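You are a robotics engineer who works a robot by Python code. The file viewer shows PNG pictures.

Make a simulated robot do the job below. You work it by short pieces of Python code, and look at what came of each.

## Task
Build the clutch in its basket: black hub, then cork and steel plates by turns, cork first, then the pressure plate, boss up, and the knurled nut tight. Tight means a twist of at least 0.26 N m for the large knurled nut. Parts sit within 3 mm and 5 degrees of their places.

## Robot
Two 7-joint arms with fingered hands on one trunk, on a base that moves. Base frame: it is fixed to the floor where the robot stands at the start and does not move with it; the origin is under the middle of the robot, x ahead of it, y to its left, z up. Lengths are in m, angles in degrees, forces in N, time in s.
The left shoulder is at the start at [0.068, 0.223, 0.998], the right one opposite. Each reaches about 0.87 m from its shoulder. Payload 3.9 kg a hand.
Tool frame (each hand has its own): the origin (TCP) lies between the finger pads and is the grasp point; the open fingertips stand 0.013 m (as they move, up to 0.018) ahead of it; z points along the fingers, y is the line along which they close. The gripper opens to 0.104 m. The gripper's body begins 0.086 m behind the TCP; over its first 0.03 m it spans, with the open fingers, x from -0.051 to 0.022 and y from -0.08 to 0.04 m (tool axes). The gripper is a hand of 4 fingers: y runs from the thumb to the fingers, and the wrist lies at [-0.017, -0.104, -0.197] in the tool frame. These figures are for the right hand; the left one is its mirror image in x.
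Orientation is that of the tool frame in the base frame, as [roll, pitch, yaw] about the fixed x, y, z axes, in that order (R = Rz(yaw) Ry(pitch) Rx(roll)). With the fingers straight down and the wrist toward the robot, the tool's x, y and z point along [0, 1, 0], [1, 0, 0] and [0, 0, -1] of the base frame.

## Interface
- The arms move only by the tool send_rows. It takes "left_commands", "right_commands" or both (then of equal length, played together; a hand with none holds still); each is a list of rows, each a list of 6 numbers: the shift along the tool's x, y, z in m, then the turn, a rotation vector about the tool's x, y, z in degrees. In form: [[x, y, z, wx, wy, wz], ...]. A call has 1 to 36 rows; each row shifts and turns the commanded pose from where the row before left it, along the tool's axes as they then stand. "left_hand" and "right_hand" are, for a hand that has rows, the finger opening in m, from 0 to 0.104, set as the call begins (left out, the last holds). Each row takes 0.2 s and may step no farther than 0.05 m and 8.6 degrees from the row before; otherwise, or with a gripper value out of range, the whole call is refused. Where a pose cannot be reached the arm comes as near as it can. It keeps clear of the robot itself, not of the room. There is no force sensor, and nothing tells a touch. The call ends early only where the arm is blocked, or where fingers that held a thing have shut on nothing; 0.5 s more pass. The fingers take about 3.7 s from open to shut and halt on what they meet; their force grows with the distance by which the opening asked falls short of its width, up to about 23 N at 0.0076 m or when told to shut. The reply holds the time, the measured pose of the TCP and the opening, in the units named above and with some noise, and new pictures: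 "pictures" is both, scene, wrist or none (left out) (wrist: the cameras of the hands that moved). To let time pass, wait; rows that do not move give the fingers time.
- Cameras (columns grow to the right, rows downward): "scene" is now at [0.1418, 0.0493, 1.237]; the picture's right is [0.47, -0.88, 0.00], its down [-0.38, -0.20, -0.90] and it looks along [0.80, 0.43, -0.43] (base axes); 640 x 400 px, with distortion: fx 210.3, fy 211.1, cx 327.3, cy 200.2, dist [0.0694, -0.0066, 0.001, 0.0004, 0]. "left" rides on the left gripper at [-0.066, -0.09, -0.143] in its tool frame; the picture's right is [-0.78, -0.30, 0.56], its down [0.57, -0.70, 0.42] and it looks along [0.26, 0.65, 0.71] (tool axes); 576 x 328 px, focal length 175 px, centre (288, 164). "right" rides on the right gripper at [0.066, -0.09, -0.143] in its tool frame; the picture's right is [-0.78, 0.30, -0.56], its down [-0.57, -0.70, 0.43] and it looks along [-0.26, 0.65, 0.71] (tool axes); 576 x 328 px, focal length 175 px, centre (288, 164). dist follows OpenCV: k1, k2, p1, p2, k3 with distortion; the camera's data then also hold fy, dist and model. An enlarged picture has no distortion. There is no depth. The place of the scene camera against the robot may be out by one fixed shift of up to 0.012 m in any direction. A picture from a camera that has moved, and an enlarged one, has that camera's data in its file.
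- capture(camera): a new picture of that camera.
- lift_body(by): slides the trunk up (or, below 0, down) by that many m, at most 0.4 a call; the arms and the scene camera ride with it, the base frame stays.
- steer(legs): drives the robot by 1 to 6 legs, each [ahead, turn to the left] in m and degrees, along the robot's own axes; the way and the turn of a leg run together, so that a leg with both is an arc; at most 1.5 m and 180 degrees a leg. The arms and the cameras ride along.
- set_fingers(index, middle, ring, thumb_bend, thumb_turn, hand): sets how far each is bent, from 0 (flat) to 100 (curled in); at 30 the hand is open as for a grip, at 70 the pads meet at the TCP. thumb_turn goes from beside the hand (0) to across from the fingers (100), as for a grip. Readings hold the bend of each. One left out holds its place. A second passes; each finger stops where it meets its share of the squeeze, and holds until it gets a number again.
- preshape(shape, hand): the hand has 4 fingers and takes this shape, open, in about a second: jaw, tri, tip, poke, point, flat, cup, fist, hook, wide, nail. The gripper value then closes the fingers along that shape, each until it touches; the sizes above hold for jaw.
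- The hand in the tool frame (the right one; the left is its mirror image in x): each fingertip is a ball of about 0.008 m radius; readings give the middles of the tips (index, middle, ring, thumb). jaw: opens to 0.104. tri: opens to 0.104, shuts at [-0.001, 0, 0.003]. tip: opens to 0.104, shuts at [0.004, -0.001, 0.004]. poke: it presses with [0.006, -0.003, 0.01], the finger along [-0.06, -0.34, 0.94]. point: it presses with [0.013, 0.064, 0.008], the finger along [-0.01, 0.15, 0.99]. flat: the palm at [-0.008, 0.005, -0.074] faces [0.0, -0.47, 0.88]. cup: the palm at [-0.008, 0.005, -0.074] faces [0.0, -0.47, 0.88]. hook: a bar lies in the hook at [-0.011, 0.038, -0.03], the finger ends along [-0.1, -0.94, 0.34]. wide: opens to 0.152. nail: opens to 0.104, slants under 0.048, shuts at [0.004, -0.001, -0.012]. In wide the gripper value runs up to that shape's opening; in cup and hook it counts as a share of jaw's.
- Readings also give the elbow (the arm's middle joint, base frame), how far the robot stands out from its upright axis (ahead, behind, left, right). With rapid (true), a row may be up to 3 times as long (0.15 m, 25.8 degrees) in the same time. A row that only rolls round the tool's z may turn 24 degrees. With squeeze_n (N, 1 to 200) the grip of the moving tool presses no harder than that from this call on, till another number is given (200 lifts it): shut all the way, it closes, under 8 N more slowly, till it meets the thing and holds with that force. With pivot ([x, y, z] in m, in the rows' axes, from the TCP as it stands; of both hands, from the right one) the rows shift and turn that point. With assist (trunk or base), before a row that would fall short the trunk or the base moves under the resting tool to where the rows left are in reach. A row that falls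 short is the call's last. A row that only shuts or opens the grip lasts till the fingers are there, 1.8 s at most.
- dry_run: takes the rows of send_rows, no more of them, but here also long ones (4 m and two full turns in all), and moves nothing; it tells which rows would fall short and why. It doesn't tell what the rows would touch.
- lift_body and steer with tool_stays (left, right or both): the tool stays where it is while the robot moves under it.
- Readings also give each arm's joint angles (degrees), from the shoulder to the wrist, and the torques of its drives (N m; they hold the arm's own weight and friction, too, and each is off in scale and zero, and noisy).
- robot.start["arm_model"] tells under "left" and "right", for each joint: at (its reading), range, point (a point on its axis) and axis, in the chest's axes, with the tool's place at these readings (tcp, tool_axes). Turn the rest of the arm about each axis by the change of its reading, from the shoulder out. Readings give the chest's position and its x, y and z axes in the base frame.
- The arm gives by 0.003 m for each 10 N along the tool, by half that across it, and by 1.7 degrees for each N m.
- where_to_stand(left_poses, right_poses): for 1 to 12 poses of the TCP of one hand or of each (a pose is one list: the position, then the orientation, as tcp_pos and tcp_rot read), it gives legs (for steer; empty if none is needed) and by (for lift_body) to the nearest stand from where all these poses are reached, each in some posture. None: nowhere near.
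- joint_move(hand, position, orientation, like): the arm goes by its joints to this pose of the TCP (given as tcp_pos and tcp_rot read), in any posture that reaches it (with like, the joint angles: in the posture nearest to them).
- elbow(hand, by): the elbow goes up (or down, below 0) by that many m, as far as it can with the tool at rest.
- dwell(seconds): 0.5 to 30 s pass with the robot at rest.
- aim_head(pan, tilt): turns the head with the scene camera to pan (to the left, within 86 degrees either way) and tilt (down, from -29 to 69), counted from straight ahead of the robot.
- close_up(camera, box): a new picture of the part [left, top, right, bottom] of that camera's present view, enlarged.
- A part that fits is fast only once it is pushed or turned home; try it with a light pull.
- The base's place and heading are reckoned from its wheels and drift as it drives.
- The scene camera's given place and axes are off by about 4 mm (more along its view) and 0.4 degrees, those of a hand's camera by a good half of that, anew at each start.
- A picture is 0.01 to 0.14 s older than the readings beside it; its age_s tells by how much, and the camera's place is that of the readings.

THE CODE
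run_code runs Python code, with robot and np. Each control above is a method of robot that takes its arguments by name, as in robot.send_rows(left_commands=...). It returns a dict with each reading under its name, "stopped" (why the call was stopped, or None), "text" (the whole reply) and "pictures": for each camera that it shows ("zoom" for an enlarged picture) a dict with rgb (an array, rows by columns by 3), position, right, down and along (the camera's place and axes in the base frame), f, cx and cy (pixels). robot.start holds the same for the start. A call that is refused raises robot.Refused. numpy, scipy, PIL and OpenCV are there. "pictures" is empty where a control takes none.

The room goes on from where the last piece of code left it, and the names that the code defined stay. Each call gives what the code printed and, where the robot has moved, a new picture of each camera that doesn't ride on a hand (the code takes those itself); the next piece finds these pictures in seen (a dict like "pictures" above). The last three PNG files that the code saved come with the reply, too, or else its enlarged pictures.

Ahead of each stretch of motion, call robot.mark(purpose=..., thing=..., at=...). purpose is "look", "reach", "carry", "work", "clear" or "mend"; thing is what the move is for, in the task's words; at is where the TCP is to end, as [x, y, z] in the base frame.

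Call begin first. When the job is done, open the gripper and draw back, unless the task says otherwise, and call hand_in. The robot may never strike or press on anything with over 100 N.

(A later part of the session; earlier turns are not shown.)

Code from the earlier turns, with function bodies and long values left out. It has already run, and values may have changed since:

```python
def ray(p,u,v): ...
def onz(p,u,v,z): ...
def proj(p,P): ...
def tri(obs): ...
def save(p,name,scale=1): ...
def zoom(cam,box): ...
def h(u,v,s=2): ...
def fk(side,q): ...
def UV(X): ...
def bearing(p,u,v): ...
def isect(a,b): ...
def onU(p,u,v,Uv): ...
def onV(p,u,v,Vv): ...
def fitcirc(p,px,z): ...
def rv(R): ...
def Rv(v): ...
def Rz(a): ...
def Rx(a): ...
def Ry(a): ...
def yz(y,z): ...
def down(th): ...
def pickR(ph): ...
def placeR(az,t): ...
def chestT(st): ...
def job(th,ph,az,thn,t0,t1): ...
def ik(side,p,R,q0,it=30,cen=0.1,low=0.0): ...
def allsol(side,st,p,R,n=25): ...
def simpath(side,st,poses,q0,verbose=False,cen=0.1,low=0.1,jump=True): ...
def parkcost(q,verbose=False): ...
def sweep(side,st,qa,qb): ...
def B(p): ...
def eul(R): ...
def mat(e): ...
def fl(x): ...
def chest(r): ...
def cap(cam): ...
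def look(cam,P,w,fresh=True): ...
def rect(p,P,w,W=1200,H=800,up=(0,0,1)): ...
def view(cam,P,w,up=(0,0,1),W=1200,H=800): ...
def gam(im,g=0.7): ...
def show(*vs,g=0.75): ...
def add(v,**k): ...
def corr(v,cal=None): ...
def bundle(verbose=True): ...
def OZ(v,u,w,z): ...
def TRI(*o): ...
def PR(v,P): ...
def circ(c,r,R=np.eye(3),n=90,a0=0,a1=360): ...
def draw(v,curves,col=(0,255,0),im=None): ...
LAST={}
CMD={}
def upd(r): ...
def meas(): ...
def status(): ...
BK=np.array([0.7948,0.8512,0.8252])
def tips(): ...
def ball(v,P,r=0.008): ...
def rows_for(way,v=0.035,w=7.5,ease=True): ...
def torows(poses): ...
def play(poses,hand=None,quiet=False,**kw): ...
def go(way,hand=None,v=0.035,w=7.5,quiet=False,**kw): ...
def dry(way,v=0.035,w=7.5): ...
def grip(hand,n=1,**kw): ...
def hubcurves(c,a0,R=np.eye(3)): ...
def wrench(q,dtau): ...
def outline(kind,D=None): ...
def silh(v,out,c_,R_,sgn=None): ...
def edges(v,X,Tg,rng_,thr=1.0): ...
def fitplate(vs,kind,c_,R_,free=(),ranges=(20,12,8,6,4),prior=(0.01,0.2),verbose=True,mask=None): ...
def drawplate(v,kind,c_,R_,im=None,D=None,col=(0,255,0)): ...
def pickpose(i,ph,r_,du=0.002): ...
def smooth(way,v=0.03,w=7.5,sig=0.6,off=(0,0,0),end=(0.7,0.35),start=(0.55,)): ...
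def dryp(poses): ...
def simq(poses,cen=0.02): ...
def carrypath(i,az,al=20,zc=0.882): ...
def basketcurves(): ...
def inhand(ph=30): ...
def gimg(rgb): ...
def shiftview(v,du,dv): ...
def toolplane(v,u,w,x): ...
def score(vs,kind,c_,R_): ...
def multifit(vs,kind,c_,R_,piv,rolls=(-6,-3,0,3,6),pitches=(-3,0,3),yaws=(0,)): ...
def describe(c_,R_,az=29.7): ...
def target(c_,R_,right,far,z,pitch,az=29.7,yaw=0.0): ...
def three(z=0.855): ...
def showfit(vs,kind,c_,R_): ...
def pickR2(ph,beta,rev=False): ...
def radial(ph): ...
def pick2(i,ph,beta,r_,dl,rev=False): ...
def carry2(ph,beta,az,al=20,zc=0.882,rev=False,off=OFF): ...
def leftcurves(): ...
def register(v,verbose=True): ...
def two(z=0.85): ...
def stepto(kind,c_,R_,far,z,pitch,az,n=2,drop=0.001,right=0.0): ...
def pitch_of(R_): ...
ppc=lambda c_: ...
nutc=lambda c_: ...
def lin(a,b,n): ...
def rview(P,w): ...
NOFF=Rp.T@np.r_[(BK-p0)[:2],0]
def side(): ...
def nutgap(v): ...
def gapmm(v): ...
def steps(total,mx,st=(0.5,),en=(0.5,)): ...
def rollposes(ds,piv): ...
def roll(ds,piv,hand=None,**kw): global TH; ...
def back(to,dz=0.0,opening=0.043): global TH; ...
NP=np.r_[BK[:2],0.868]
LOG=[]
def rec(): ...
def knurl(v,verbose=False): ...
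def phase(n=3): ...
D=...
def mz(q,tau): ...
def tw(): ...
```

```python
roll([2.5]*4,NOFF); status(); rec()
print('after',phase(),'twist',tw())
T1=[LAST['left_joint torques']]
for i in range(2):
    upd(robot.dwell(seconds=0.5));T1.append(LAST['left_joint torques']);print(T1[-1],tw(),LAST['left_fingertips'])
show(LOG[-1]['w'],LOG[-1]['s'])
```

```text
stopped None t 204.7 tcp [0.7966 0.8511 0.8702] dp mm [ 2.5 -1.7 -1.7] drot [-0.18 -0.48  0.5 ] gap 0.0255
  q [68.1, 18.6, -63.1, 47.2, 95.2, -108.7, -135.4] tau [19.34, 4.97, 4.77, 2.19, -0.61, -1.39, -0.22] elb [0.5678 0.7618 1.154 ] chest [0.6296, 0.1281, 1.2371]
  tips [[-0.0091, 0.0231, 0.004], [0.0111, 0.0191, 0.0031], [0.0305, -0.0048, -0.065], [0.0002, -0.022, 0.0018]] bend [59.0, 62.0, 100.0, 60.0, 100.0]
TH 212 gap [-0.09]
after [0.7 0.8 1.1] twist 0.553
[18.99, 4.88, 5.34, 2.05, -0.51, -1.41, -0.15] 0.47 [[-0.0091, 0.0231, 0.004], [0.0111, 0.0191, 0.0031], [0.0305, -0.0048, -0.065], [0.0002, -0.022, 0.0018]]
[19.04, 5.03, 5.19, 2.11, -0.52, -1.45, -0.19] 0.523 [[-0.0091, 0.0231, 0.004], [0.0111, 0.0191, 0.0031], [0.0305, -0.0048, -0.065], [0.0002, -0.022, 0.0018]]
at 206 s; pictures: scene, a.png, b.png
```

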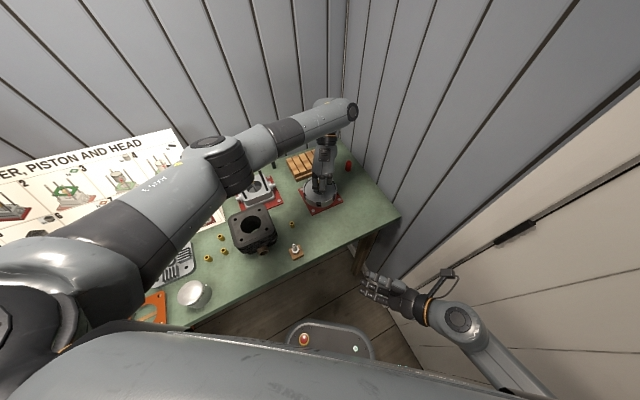

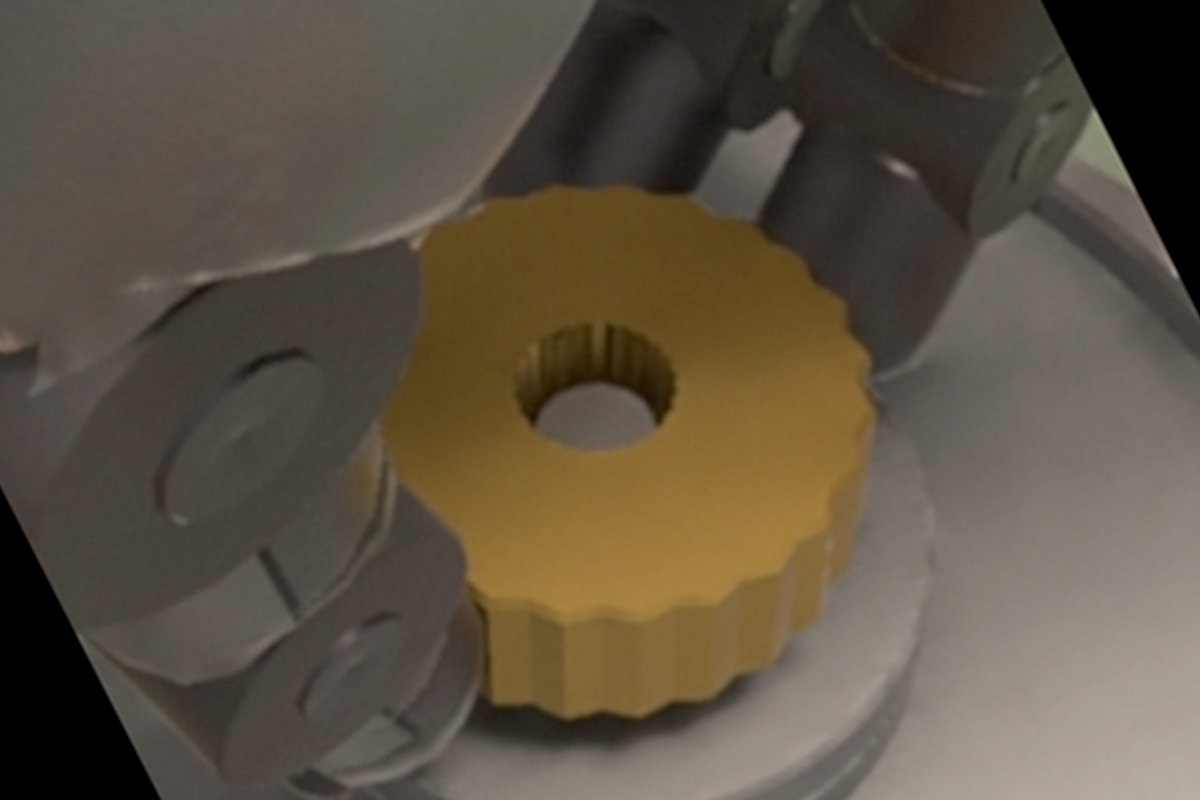

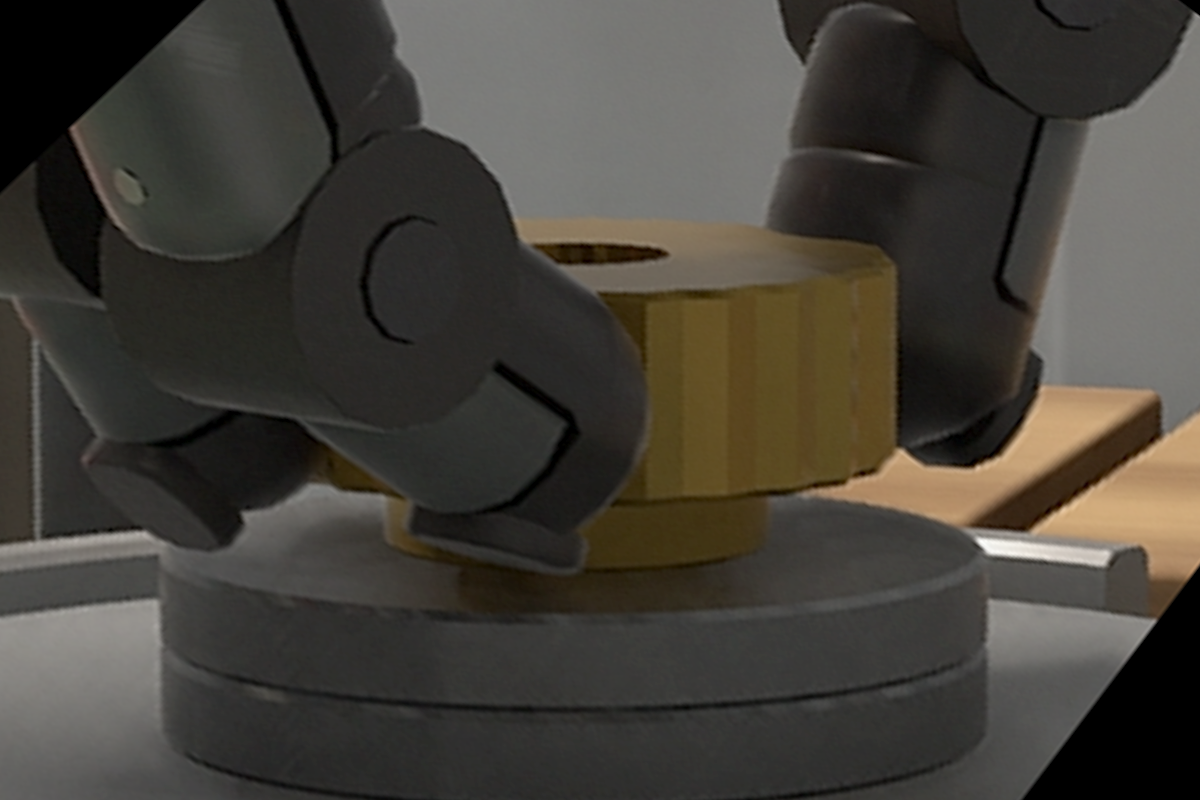

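```python
r=robot.dry_run(left_commands=[[0,0,0,0,0,2.5]]*4); print(r['text'][:60])
roll([2.5]*4,NOFF); status(); rec()
print('after',phase(),'twist',tw())
T2=[LAST['left_joint torques']];Q2=LAST['left_joint angles']
for i in range(2):
    upd(robot.dwell(seconds=0.5));T2.append(LAST['left_joint torques']);print(T2[-1],tw(),LAST['left_fingertips'])
show(LOG[-1]['w'],LOG[-1]['s'])
```

```text
every row is in reach
left fingertips at the last pose, as n
stopped None t 206.8 tcp [0.7966 0.8508 0.8702] dp mm [ 2.5 -2.2 -1.7] drot [ 0.02 -0.28  0.5 ] gap 0.0255
  q [69.2, 16.7, -65.5, 46.5, 92.5, -111.0, -143.7] tau [19.23, 5.01, 5.09, 1.64, -0.59, -1.57, -0.2] elb [0.5755 0.7517 1.1537] chest [0.6295, 0.1283, 1.2371]
  tips [[-0.0091, 0.0231, 0.004], [0.0111, 0.0191, 0.0031], [0.0305, -0.0048, -0.065], [-0.0011, -0.0215, 0.0027]] bend [59.0, 62.0, 100.0, 60.0, 100.0]
TH 222 gap [-0.04]
after [6.5 6.4 6.4] twist 0.558
[19.03, 5.15, 4.6, 1.92, -0.57, -1.46, -0.16] 0.491 [[-0.0091, 0.0231, 0.004], [0.0111, 0.0191, 0.0031], [0.0305, -0.0048, -0.065], [-0.0011, -0.0215, 0.0027]]
[18.73, 5.21, 5.17, 1.85, -0.57, -1.5, -0.21] 0.556 [[-0.0091, 0.0231, 0.004], [0.0114, 0.0178, 0.0039], [0.0305, -0.0048, -0.065], [-0.0011, -0.0215, 0.0027]]
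at 208 s; pictures: scene, a.png, b.png
```

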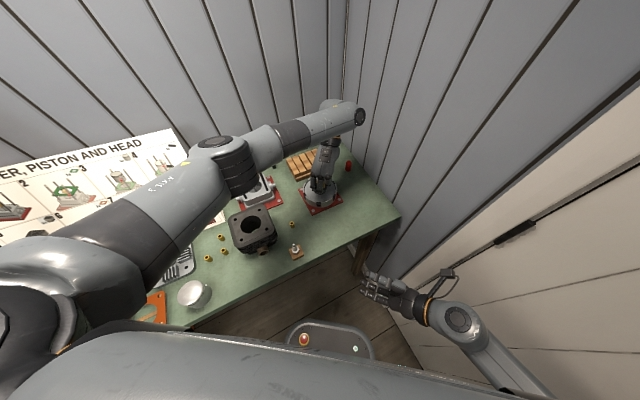

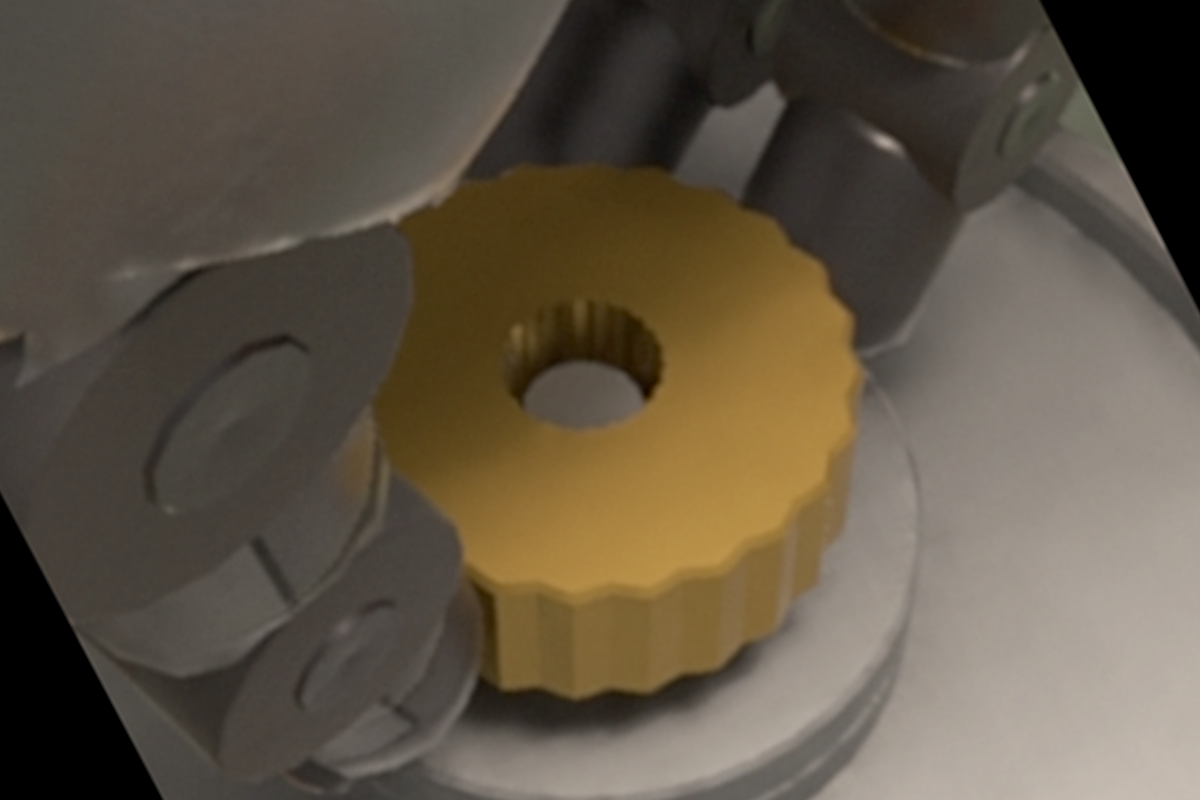

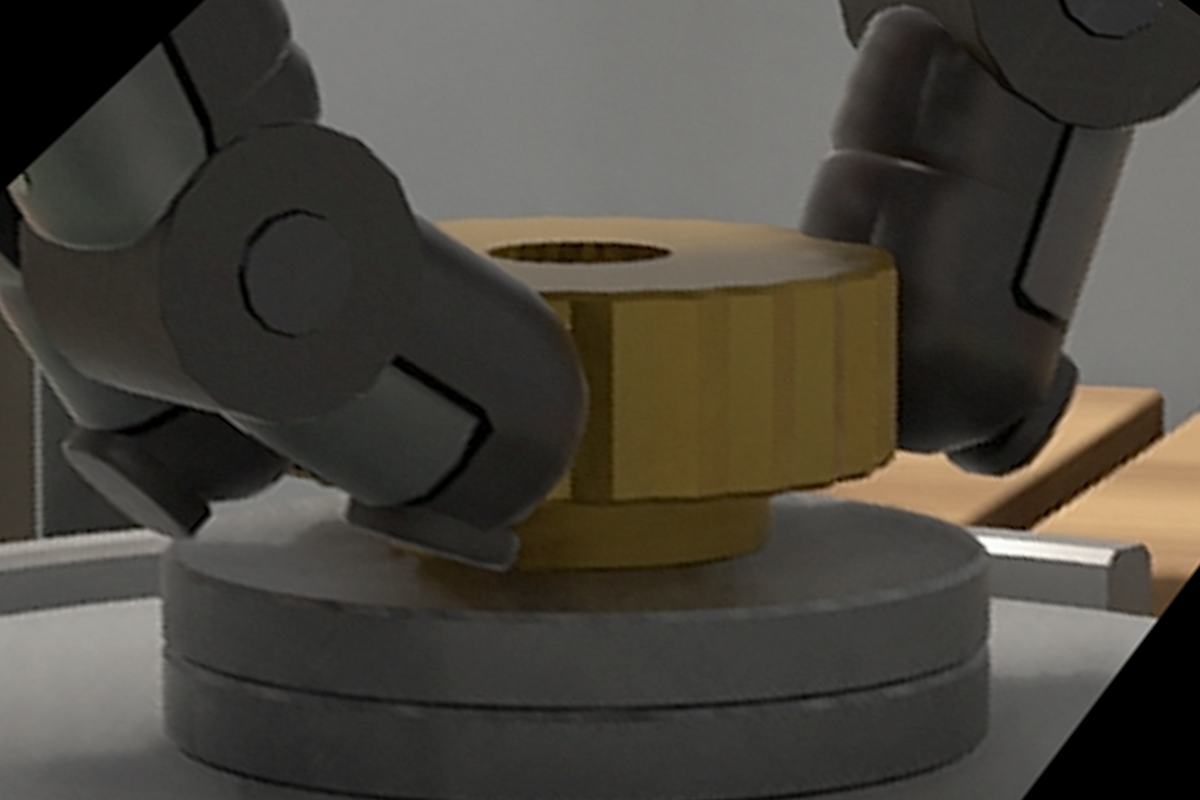

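```python
robot.mark(purpose='clear',thing='knurled nut',at=fl(B(CMD['p'])))
grip(0.05); rec()
T3=[LAST['left_joint torques']];Q3=LAST['left_joint angles'];print(tw())
for i in range(2):
    upd(robot.dwell(seconds=0.5));T3.append(LAST['left_joint torques']);print(T3[-1],tw())
print('phase',phase())
dt=np.mean(T2,0)-np.mean(T3,0);print(dt.round(2),mz(Q2,dt),wrench(np.array(Q2),dt))
show(LOG[-1]['w'],LOG[-1]['s'])
```

```text
stopped None t 209.3 tcp [0.7951 0.8517 0.8713] dp mm [ 1.  -1.3 -0.6] drot [-0.   0.   0.2] gap 0.0506
  q [69.1, 16.8, -65.6, 46.8, 92.2, -111.4, -143.7] tau [19.09, 4.2, 5.4, 1.94, -0.59, -0.53, -0.05] elb [0.5758 0.7559 1.154 ] chest [0.6298, 0.128, 1.2364]
  tips [[-0.0093, 0.033, 0.0048], [0.0112, 0.0334, 0.0041], [0.0291, -0.0065, -0.0528], [-0.0007, -0.0342, 0.0035]] bend [51.0, 51.0, 95.0, 51.0, 100.0]
TH 222 gap [0.08]
0.206
[19.12, 4.39, 5.4, 1.83, -0.62, -0.53, -0.06] 0.221
[19.12, 4.56, 5.35, 1.83, -0.58, -0.57, -0.05] 0.212
phase [6.8 6.6 6.6]
[-0.11  0.74 -0.43 -0.06  0.02 -0.97 -0.14] (0.32204422651874626, array([-0.1 , -0.17, -1.16]), np.float64(0.005)) (array([ 3.5337,  0.8134, -2.1708]), array([0.0822, 0.0792, 0.2534]))
at 210 s; pictures: scene, a.png, b.png
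```

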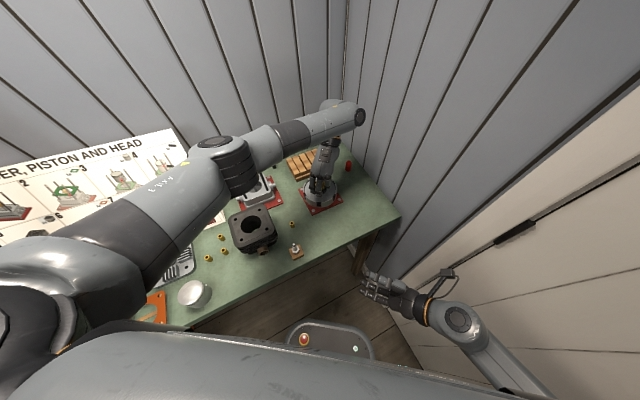

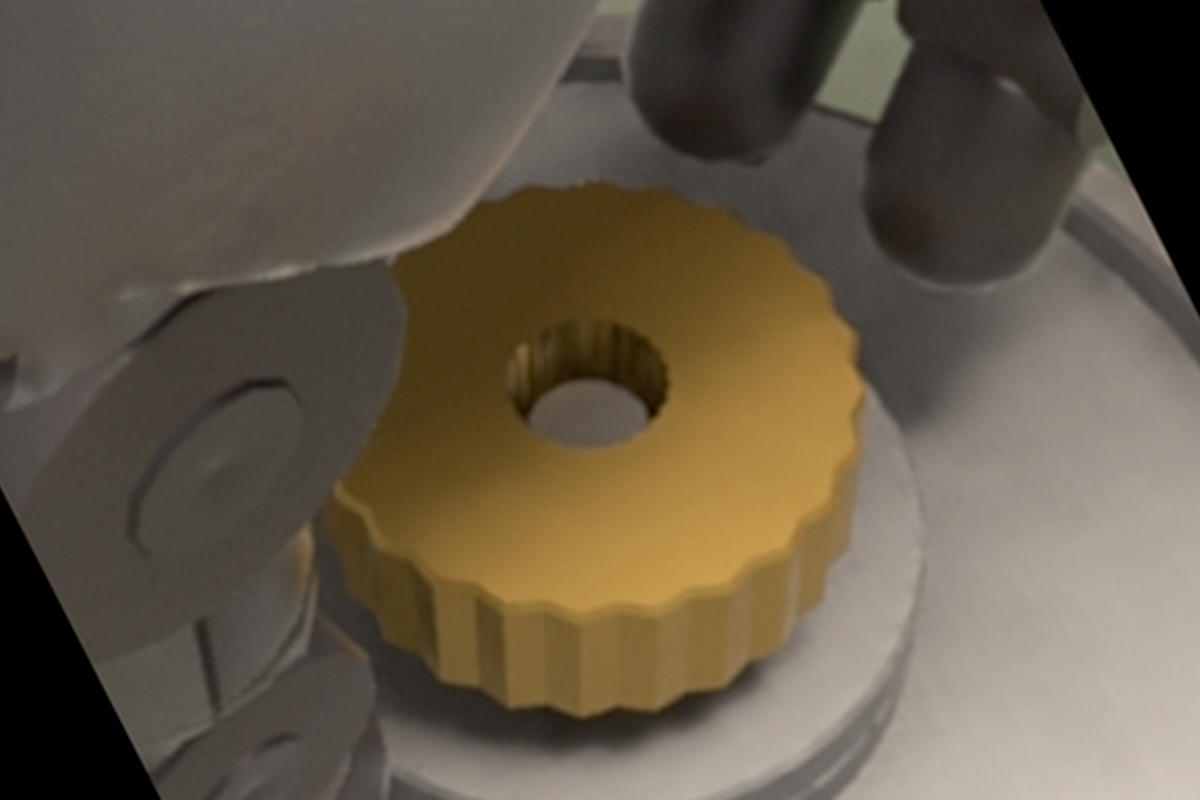

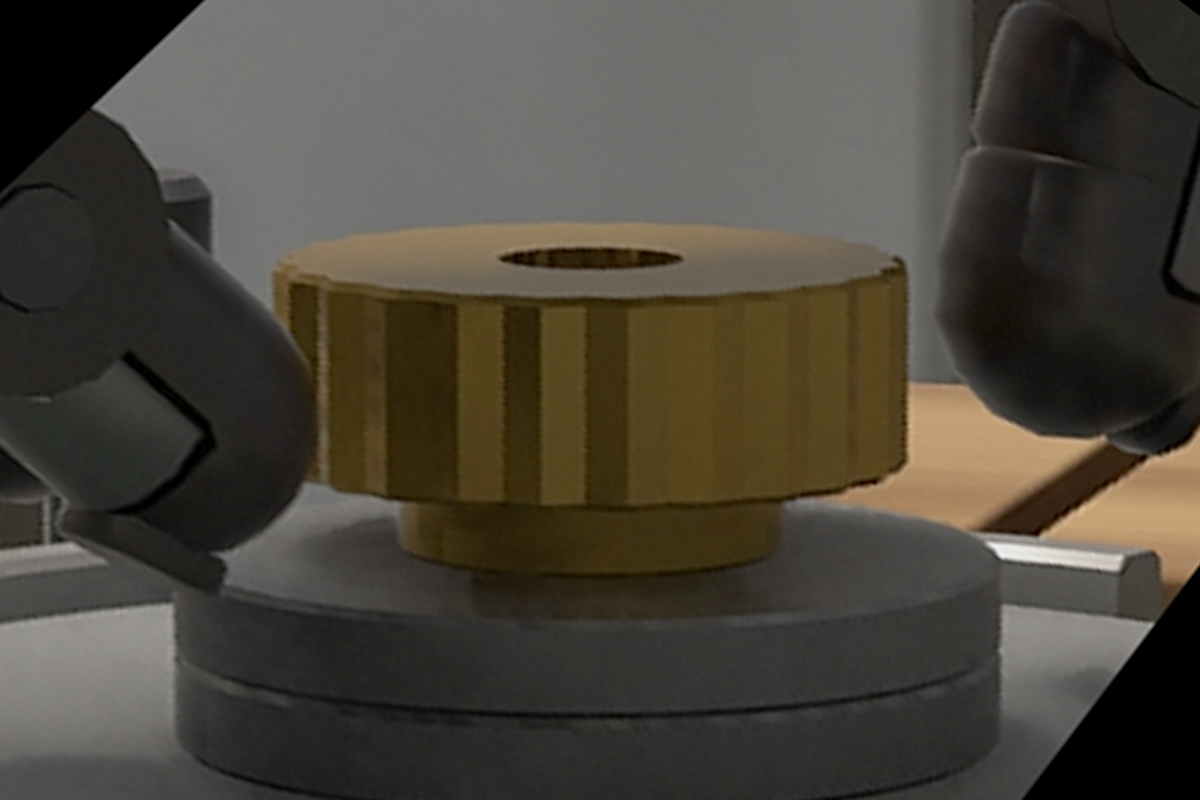

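```python
robot.mark(purpose='work',thing='knurled nut',at=fl(B(CMD['p'])))
roll(steps(-92,22),NOFF)
print('open',tw(),LAST['left_joint torques'])
grip(0.0,squeeze_n=200); print('grip',tw(),'phase',phase())
roll(steps(38,4.5),NOFF); status(); rec()
print('after',phase(),'twist',tw())
show(LOG[-1]['w'],LOG[-1]['s'])
```

```text
open -0.023 [15.63, 6.27, 8.52, 3.57, -0.35, 0.46, -0.07]
stopped None t 214.0 tcp [0.7955 0.8512 0.8712] dp mm [ 0.8 -1.  -0.7] drot [-0.28 -0.02  0.1 ] gap 0.0262
  q [47.4, 44.3, -51.2, 87.3, 94.6, -67.0, -57.6] tau [16.97, 5.86, 8.99, 3.29, -0.42, 0.35, -0.01] elb [0.4103 0.7887 1.1178] chest [0.6299, 0.1279, 1.2366]
  tips [[-0.0085, 0.0184, 0.0038], [0.011, 0.0178, 0.0036], [0.0301, -0.0071, -0.059], [-0.0003, -0.0257, 0.0029]] bend [62.0, 62.0, 99.0, 60.0, 100.0]
grip -0.095 phase [7.4 6.9 6.8]
stopped None t 216.3 tcp [0.7952 0.8514 0.8713] dp mm [ 0.9 -1.  -0.6] drot [-0.2  -0.04  0.8 ] gap 0.0231
  q [58.0, 32.5, -54.2, 66.0, 101.6, -90.3, -94.9] tau [18.11, 5.31, 7.06, 3.4, -0.32, -0.38, -0.32] elb [0.4835 0.7851 1.1299] chest [0.6299, 0.1279, 1.2367]
  tips [[-0.0081, 0.0185, 0.0034], [0.0102, 0.0178, 0.004], [0.0296, -0.0048, -0.0645], [-0.0023, -0.0254, 0.0033]] bend [62.0, 63.0, 100.0, 60.0, 99.0]
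TH 168 gap []
after [2.  1.8 2.2] twist 0.409
at 216 s; pictures: scene, a.png, b.png
```

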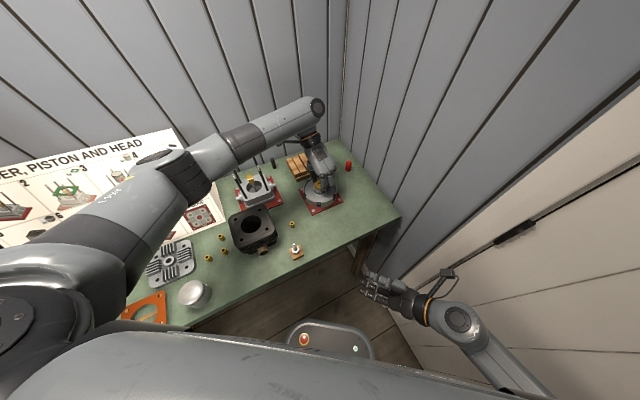

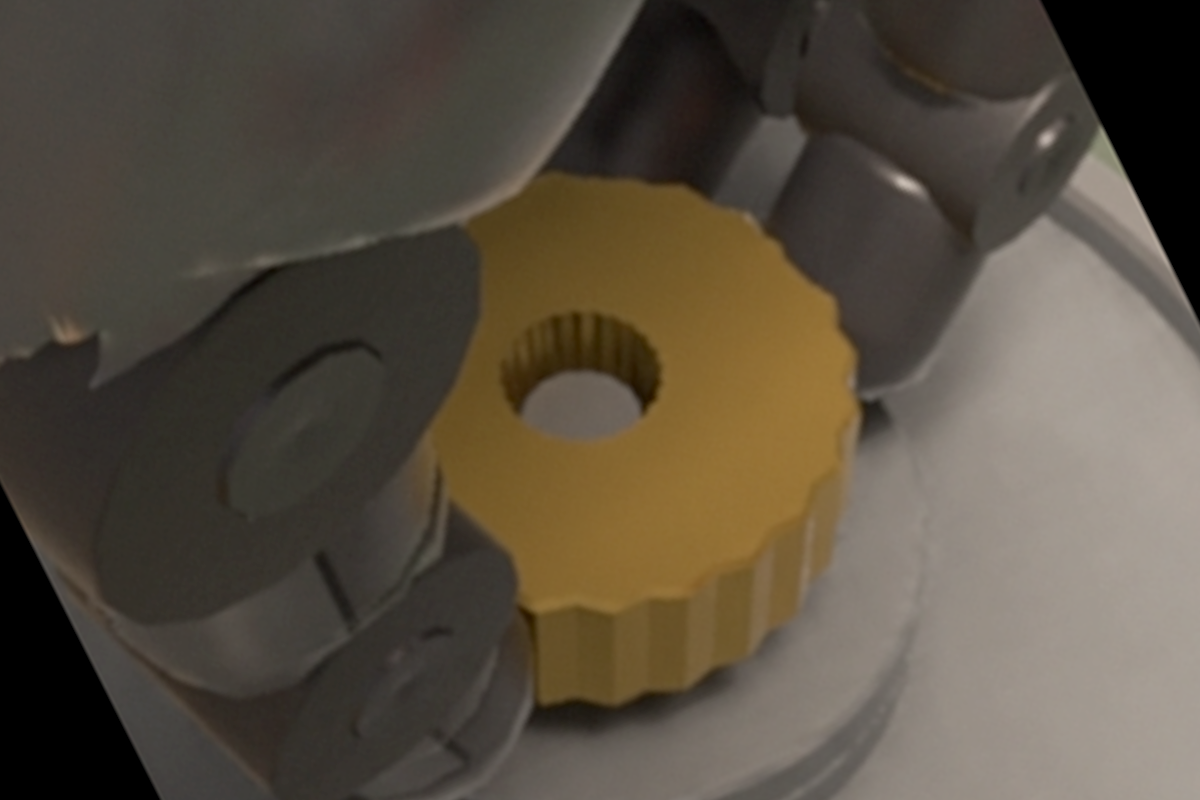

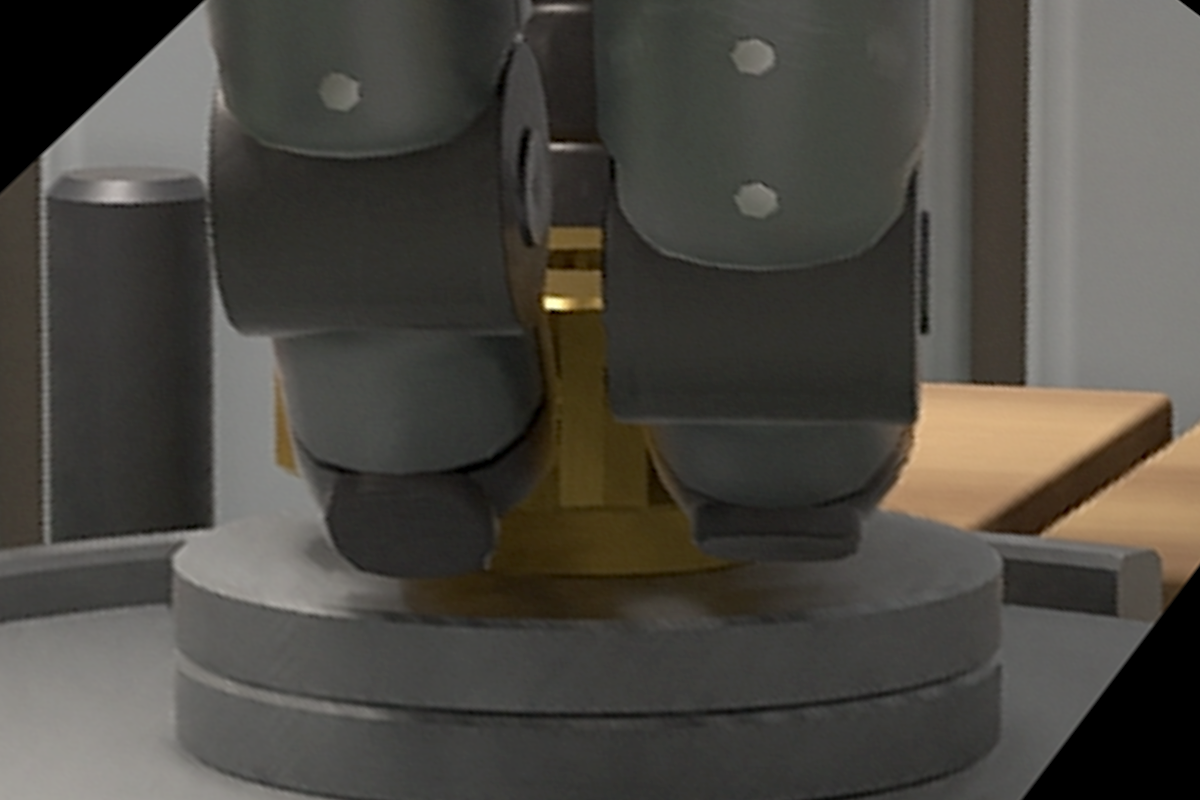

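```python
roll([3]*4,NOFF); status(); rec()
print('after',phase(),'twist',tw())
show(LOG[-1]['w'],LOG[-1]['s'])
```

```text
stopped None t 217.4 tcp [0.7954 0.8511 0.8712] dp mm [ 1.2 -1.3 -0.7] drot [-0.2  0.2  1. ] gap 0.0222
  q [61.2, 28.2, -55.9, 59.3, 100.7, -97.1, -105.7] tau [19.67, 4.46, 6.5, 2.91, -0.35, -0.28, -0.48] elb [0.5123 0.7819 1.1376] chest [0.6298, 0.1282, 1.2377]
  tips [[-0.0081, 0.0185, 0.0034], [0.0102, 0.0178, 0.004], [0.0296, -0.0048, -0.0645], [-0.0016, -0.0247, 0.0028]] bend [61.0, 62.0, 100.0, 60.0, 100.0]
TH 180 gap [-0.15]
after [13.8 14.  13.6] twist 0.579
at 217 s; pictures: scene, a.png, b.png
```

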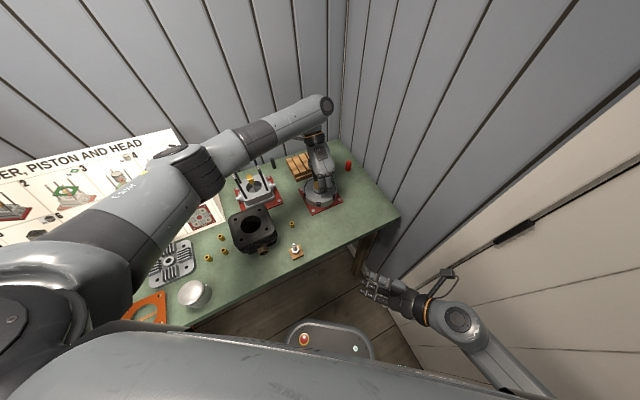

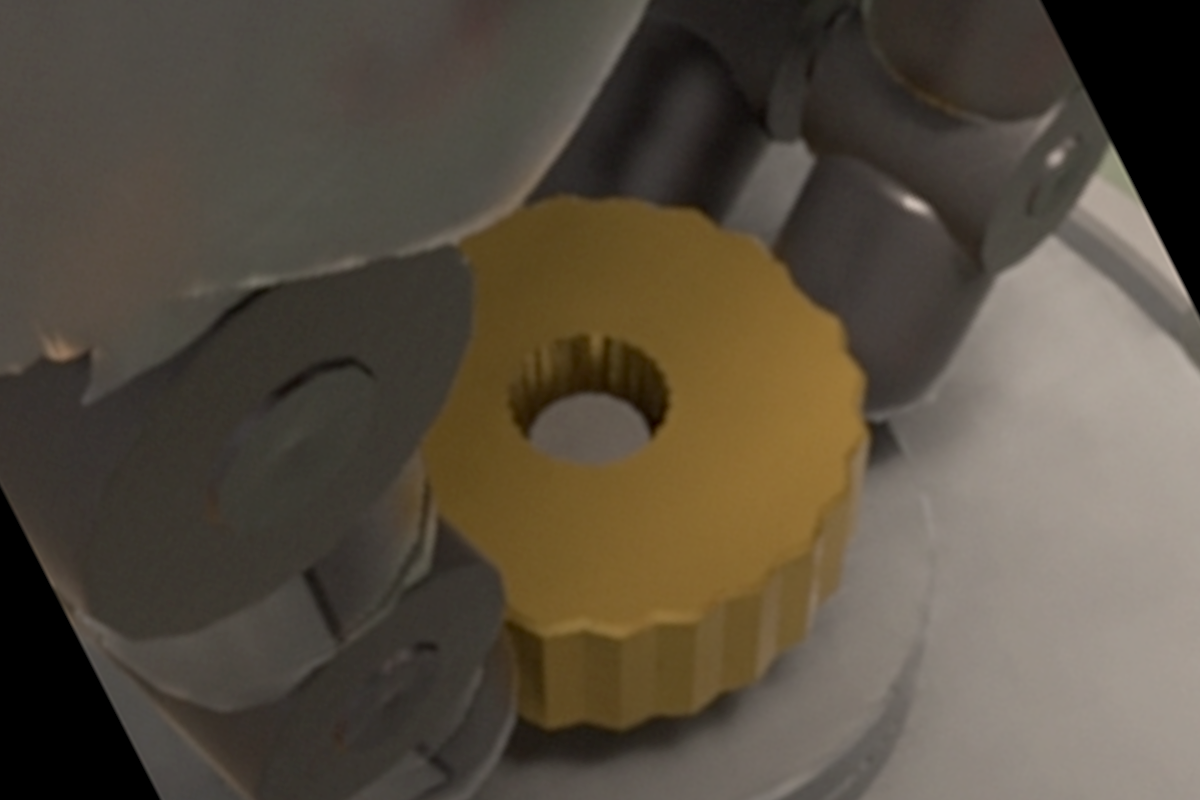

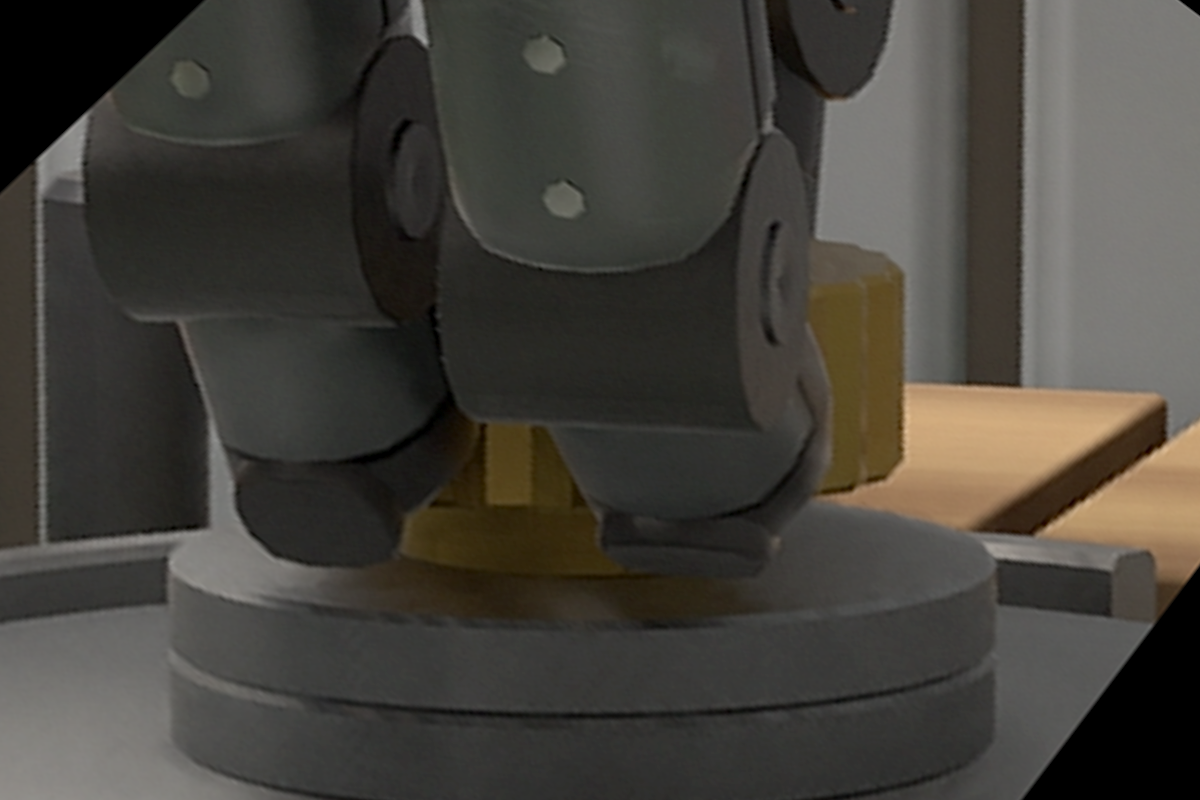

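```python
roll([3]*4,NOFF); status(); rec()
print('after',phase(),'twist',tw())
T4=[LAST['left_joint torques']];Q4=LAST['left_joint angles']
upd(robot.dwell(seconds=0.5));T4.append(LAST['left_joint torques']);print(T4[-1],tw())
show(LOG[-1]['w'],LOG[-1]['s'])
```

```text
stopped None t 218.7 tcp [0.7959 0.8511 0.8699] dp mm [ 1.7 -1.5 -2. ] drot [-0.2   0.04  0.2 ] gap 0.021
  q [64.1, 23.9, -58.0, 53.4, 98.8, -102.8, -117.5] tau [19.75, 5.75, 5.6, 1.85, -0.9, -0.83, -0.26] elb [0.5378 0.774  1.1451] chest [0.6301, 0.1283, 1.2376]
  tips [[-0.0081, 0.0185, 0.0034], [0.0109, 0.0159, 0.0042], [0.0296, -0.0048, -0.0645], [0.0081, -0.0246, 0.0019]] bend [61.0, 64.0, 100.0, 60.0, 100.0]
TH 192 gap [-0.04]
after [10.9 10.6 10.6] twist 0.468
[19.02, 6.55, 5.37, 1.63, -0.98, -1.04, -0.04] 0.267
at 219 s; pictures: scene, a.png, b.png
```

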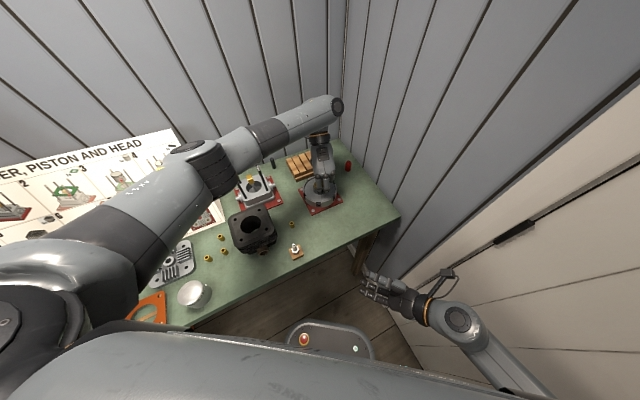

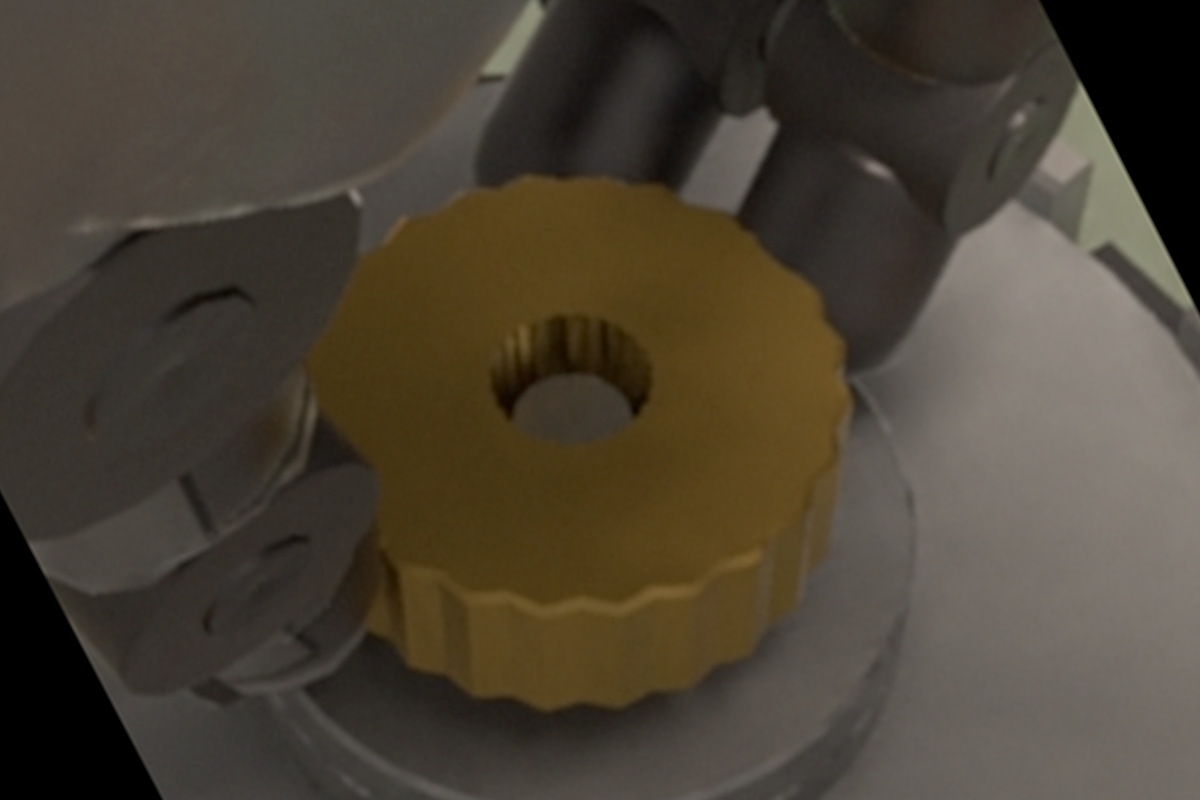

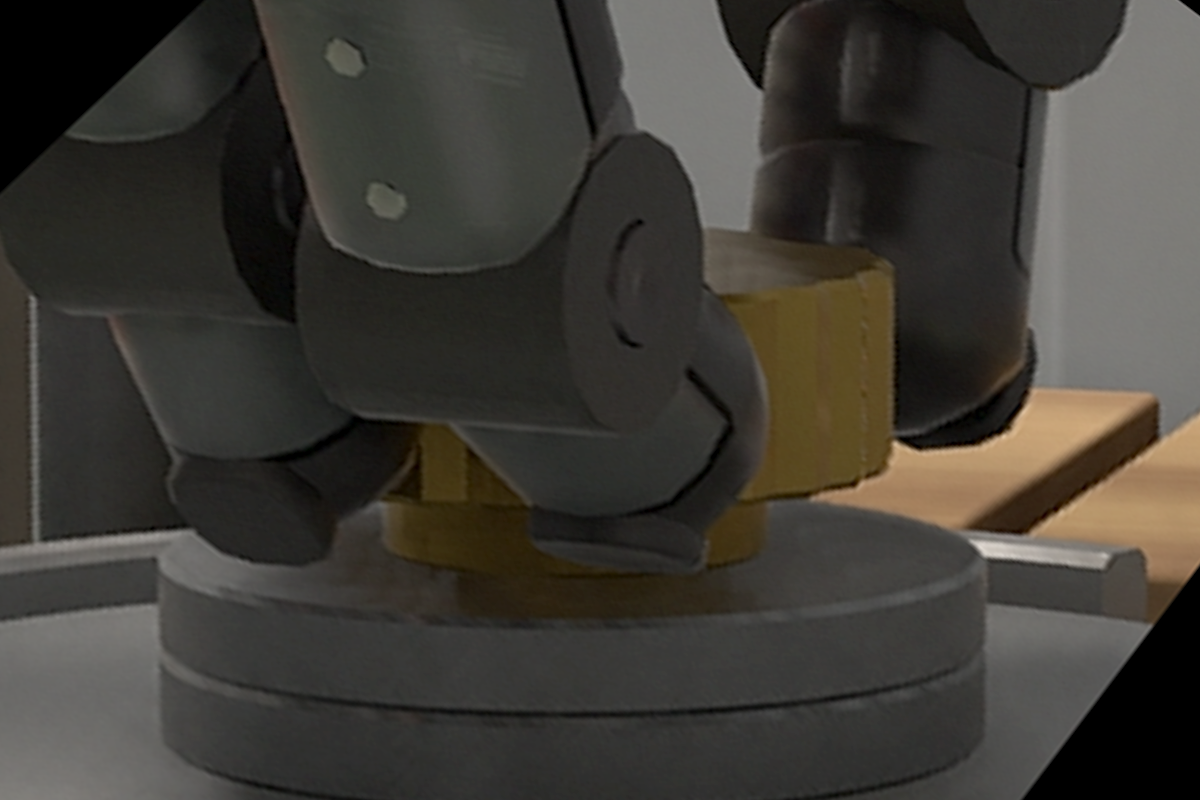

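```python
END=np.array([0.72,0.70,1.00])
robot.mark(purpose='clear',thing='knurled nut',at=fl(B(END)))
grip(0.05); rec()
print('phase',phase(),'twist',tw())
show(LOG[-1]['w'],LOG[-1]['s'])
```

```text
stopped None t 220.7 tcp [0.7958 0.852  0.8718] dp mm [ 1.7 -0.6 -0.1] drot [-0.12 -0.08 -0.1 ] gap 0.0499
  q [64.3, 23.7, -58.2, 53.1, 98.6, -102.9, -117.8] tau [19.26, 4.68, 6.18, 2.58, -0.27, -0.28, -0.04] elb [0.5398 0.7702 1.1468] chest [0.6291, 0.1288, 1.2382]
  tips [[-0.0101, 0.0337, 0.0039], [0.0109, 0.0332, 0.0045], [0.0302, -0.0077, -0.0549], [-0.0004, -0.0339, 0.0017]] bend [50.0, 51.0, 95.0, 50.0, 100.0]
TH 192 gap [0.08]
phase [10.7 10.8 10.3] twist 0.105
at 221 s; pictures: scene, a.png, b.png
```

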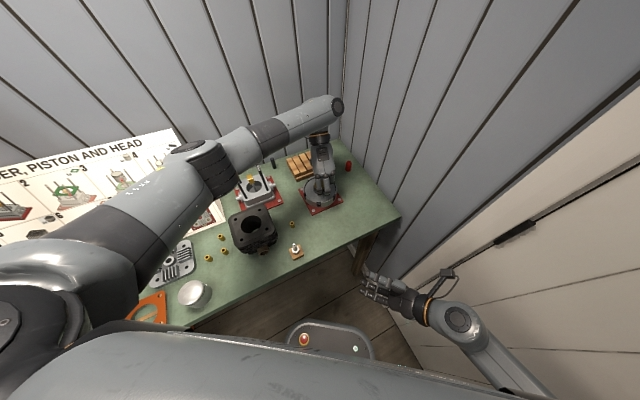

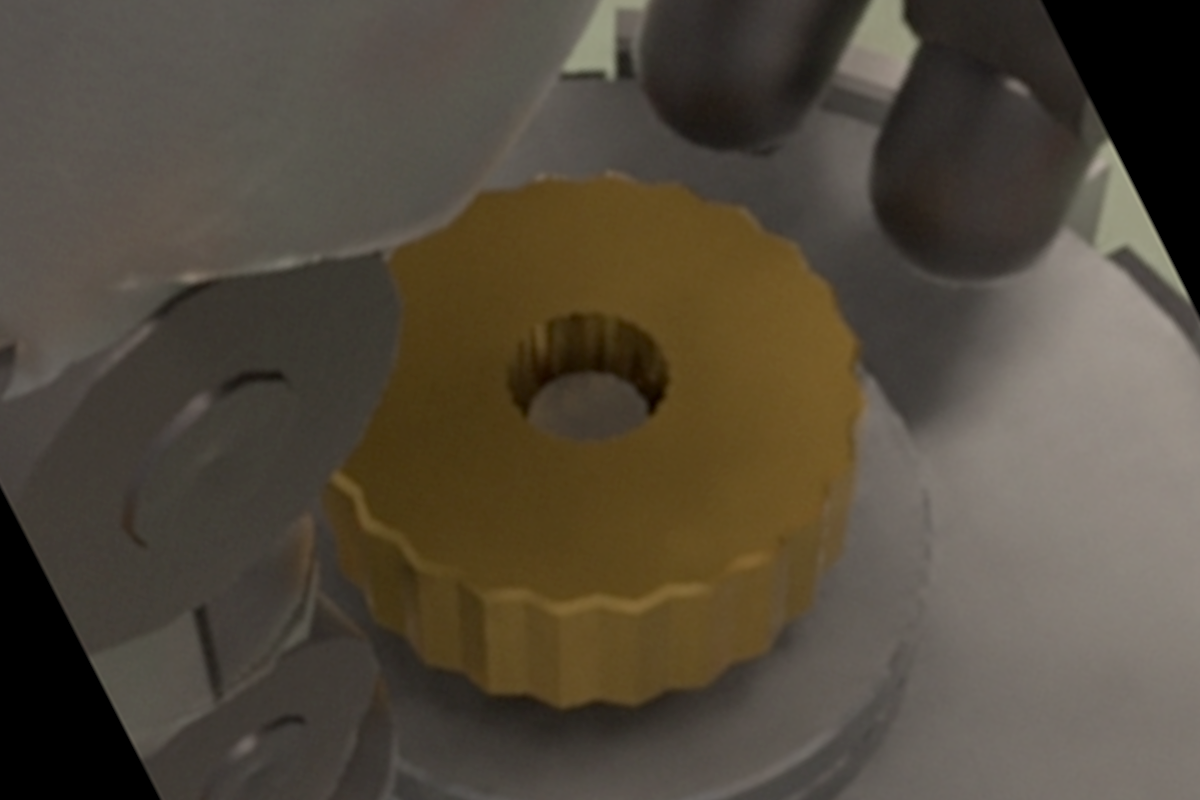

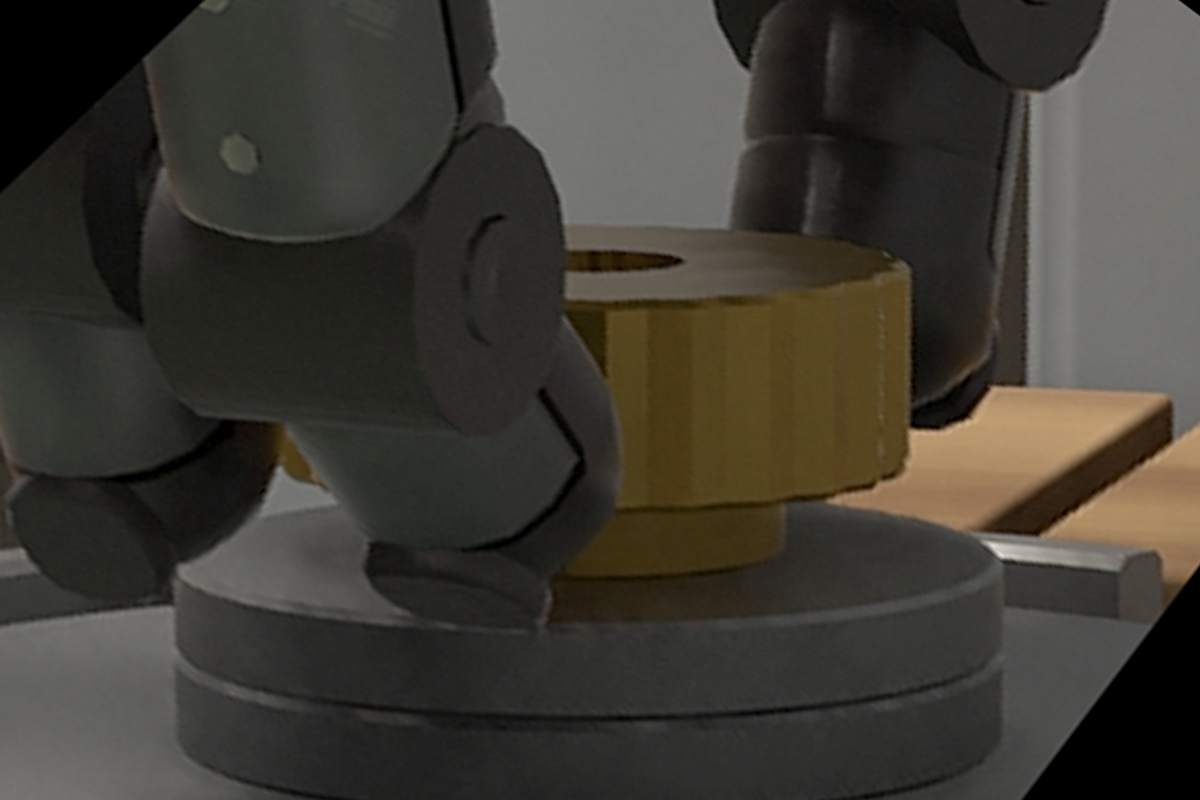

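```python
p0=CMD['p']
ps=smooth([(p0+np.array([0,0,0.05]),down(180)),(np.array([0.77,0.80,0.97]),down(160)),(END,down(130))],v=0.03,w=7.5)
r=robot.dry_run(left_commands=torows(ps)); print(r['text'][:200]); print(simq(ps))
if 'every row is in reach' in r['text']:
    play(ps,0.08)
    a=view('right',np.r_[BK[:2],0.845],0.17); b=view('scene',np.r_[BK[:2],0.845],0.2)
    show(a,b)
```

```text
every row is in reach
left fingertips at the last pose, as now bent (base frame): [[0.92, 0.385, 0.995], [0.938, 0.395, 0.995], [0.935, 0.44, 1.054], [0.895, 0.448, 0.997]]
[[  64.     27.    -57.     58.    100.   -102.   -112.      0.      0.53    0.78    1.15]
 [  63.     32.    -54.     66.    103.   -100.   -102.      0.      0.5     0.79    1.15]
 [  60.     38.    -52.     77.    105.    -97.    -91.      0.      0.47    0.8     1.15]
 [  57.     43.    -50.     88.    107.    -92.    -81.      0.      0.44    0.8     1.15]
 [  54.     48.    -48.     98.    107.    -87.    -70.      0.      0.41    0.8     1.16]
 [  51.     53.    -47.    108.    106.    -81.    -60.      0.      0.38    0.8     1.16]
 [  47.     59.    -45.    117.    104.    -75.    -50.      0.      0.35    0.8     1.16]
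 [  44.     63.    -44.    127.    101.    -69.    -40.      0.      0.32    0.79    1.17]
 [  42.     67.    -44.    133.     97.    -65.    -32.      0.      0.31    0.79    1.17]
 [  41.     68.    -43.    136.     95.    -64.    -28.      0.      0.3     0.78    1.18]]
stopped None t 223.3 tcp [0.7205 0.6981 0.999 ] dp mm [ 0.5 -1.9 -1. ] drot [ 0.22 -0.05  0.  ] gap 0.0786
  q [42.1, 69.1, -44.2, 136.3, 95.5, -62.8, -27.5] tau [11.54, 5.56, 8.03, 1.17, -0.52, 0.6, -0.12] elb [0.2975 0.7827 1.1816] chest [0.629, 0.1287, 1.2385]
  tips [[-0.0109, 0.0478, 0.0045], [0.0112, 0.0483, 0.0042], [0.0296, -0.0071, -0.0541], [-0.0005, -0.0488, 0.0017]] bend [39.0, 39.0, 95.0, 41.0, 99.0]
at 223 s; pictures: scene, a.png, b.png
```

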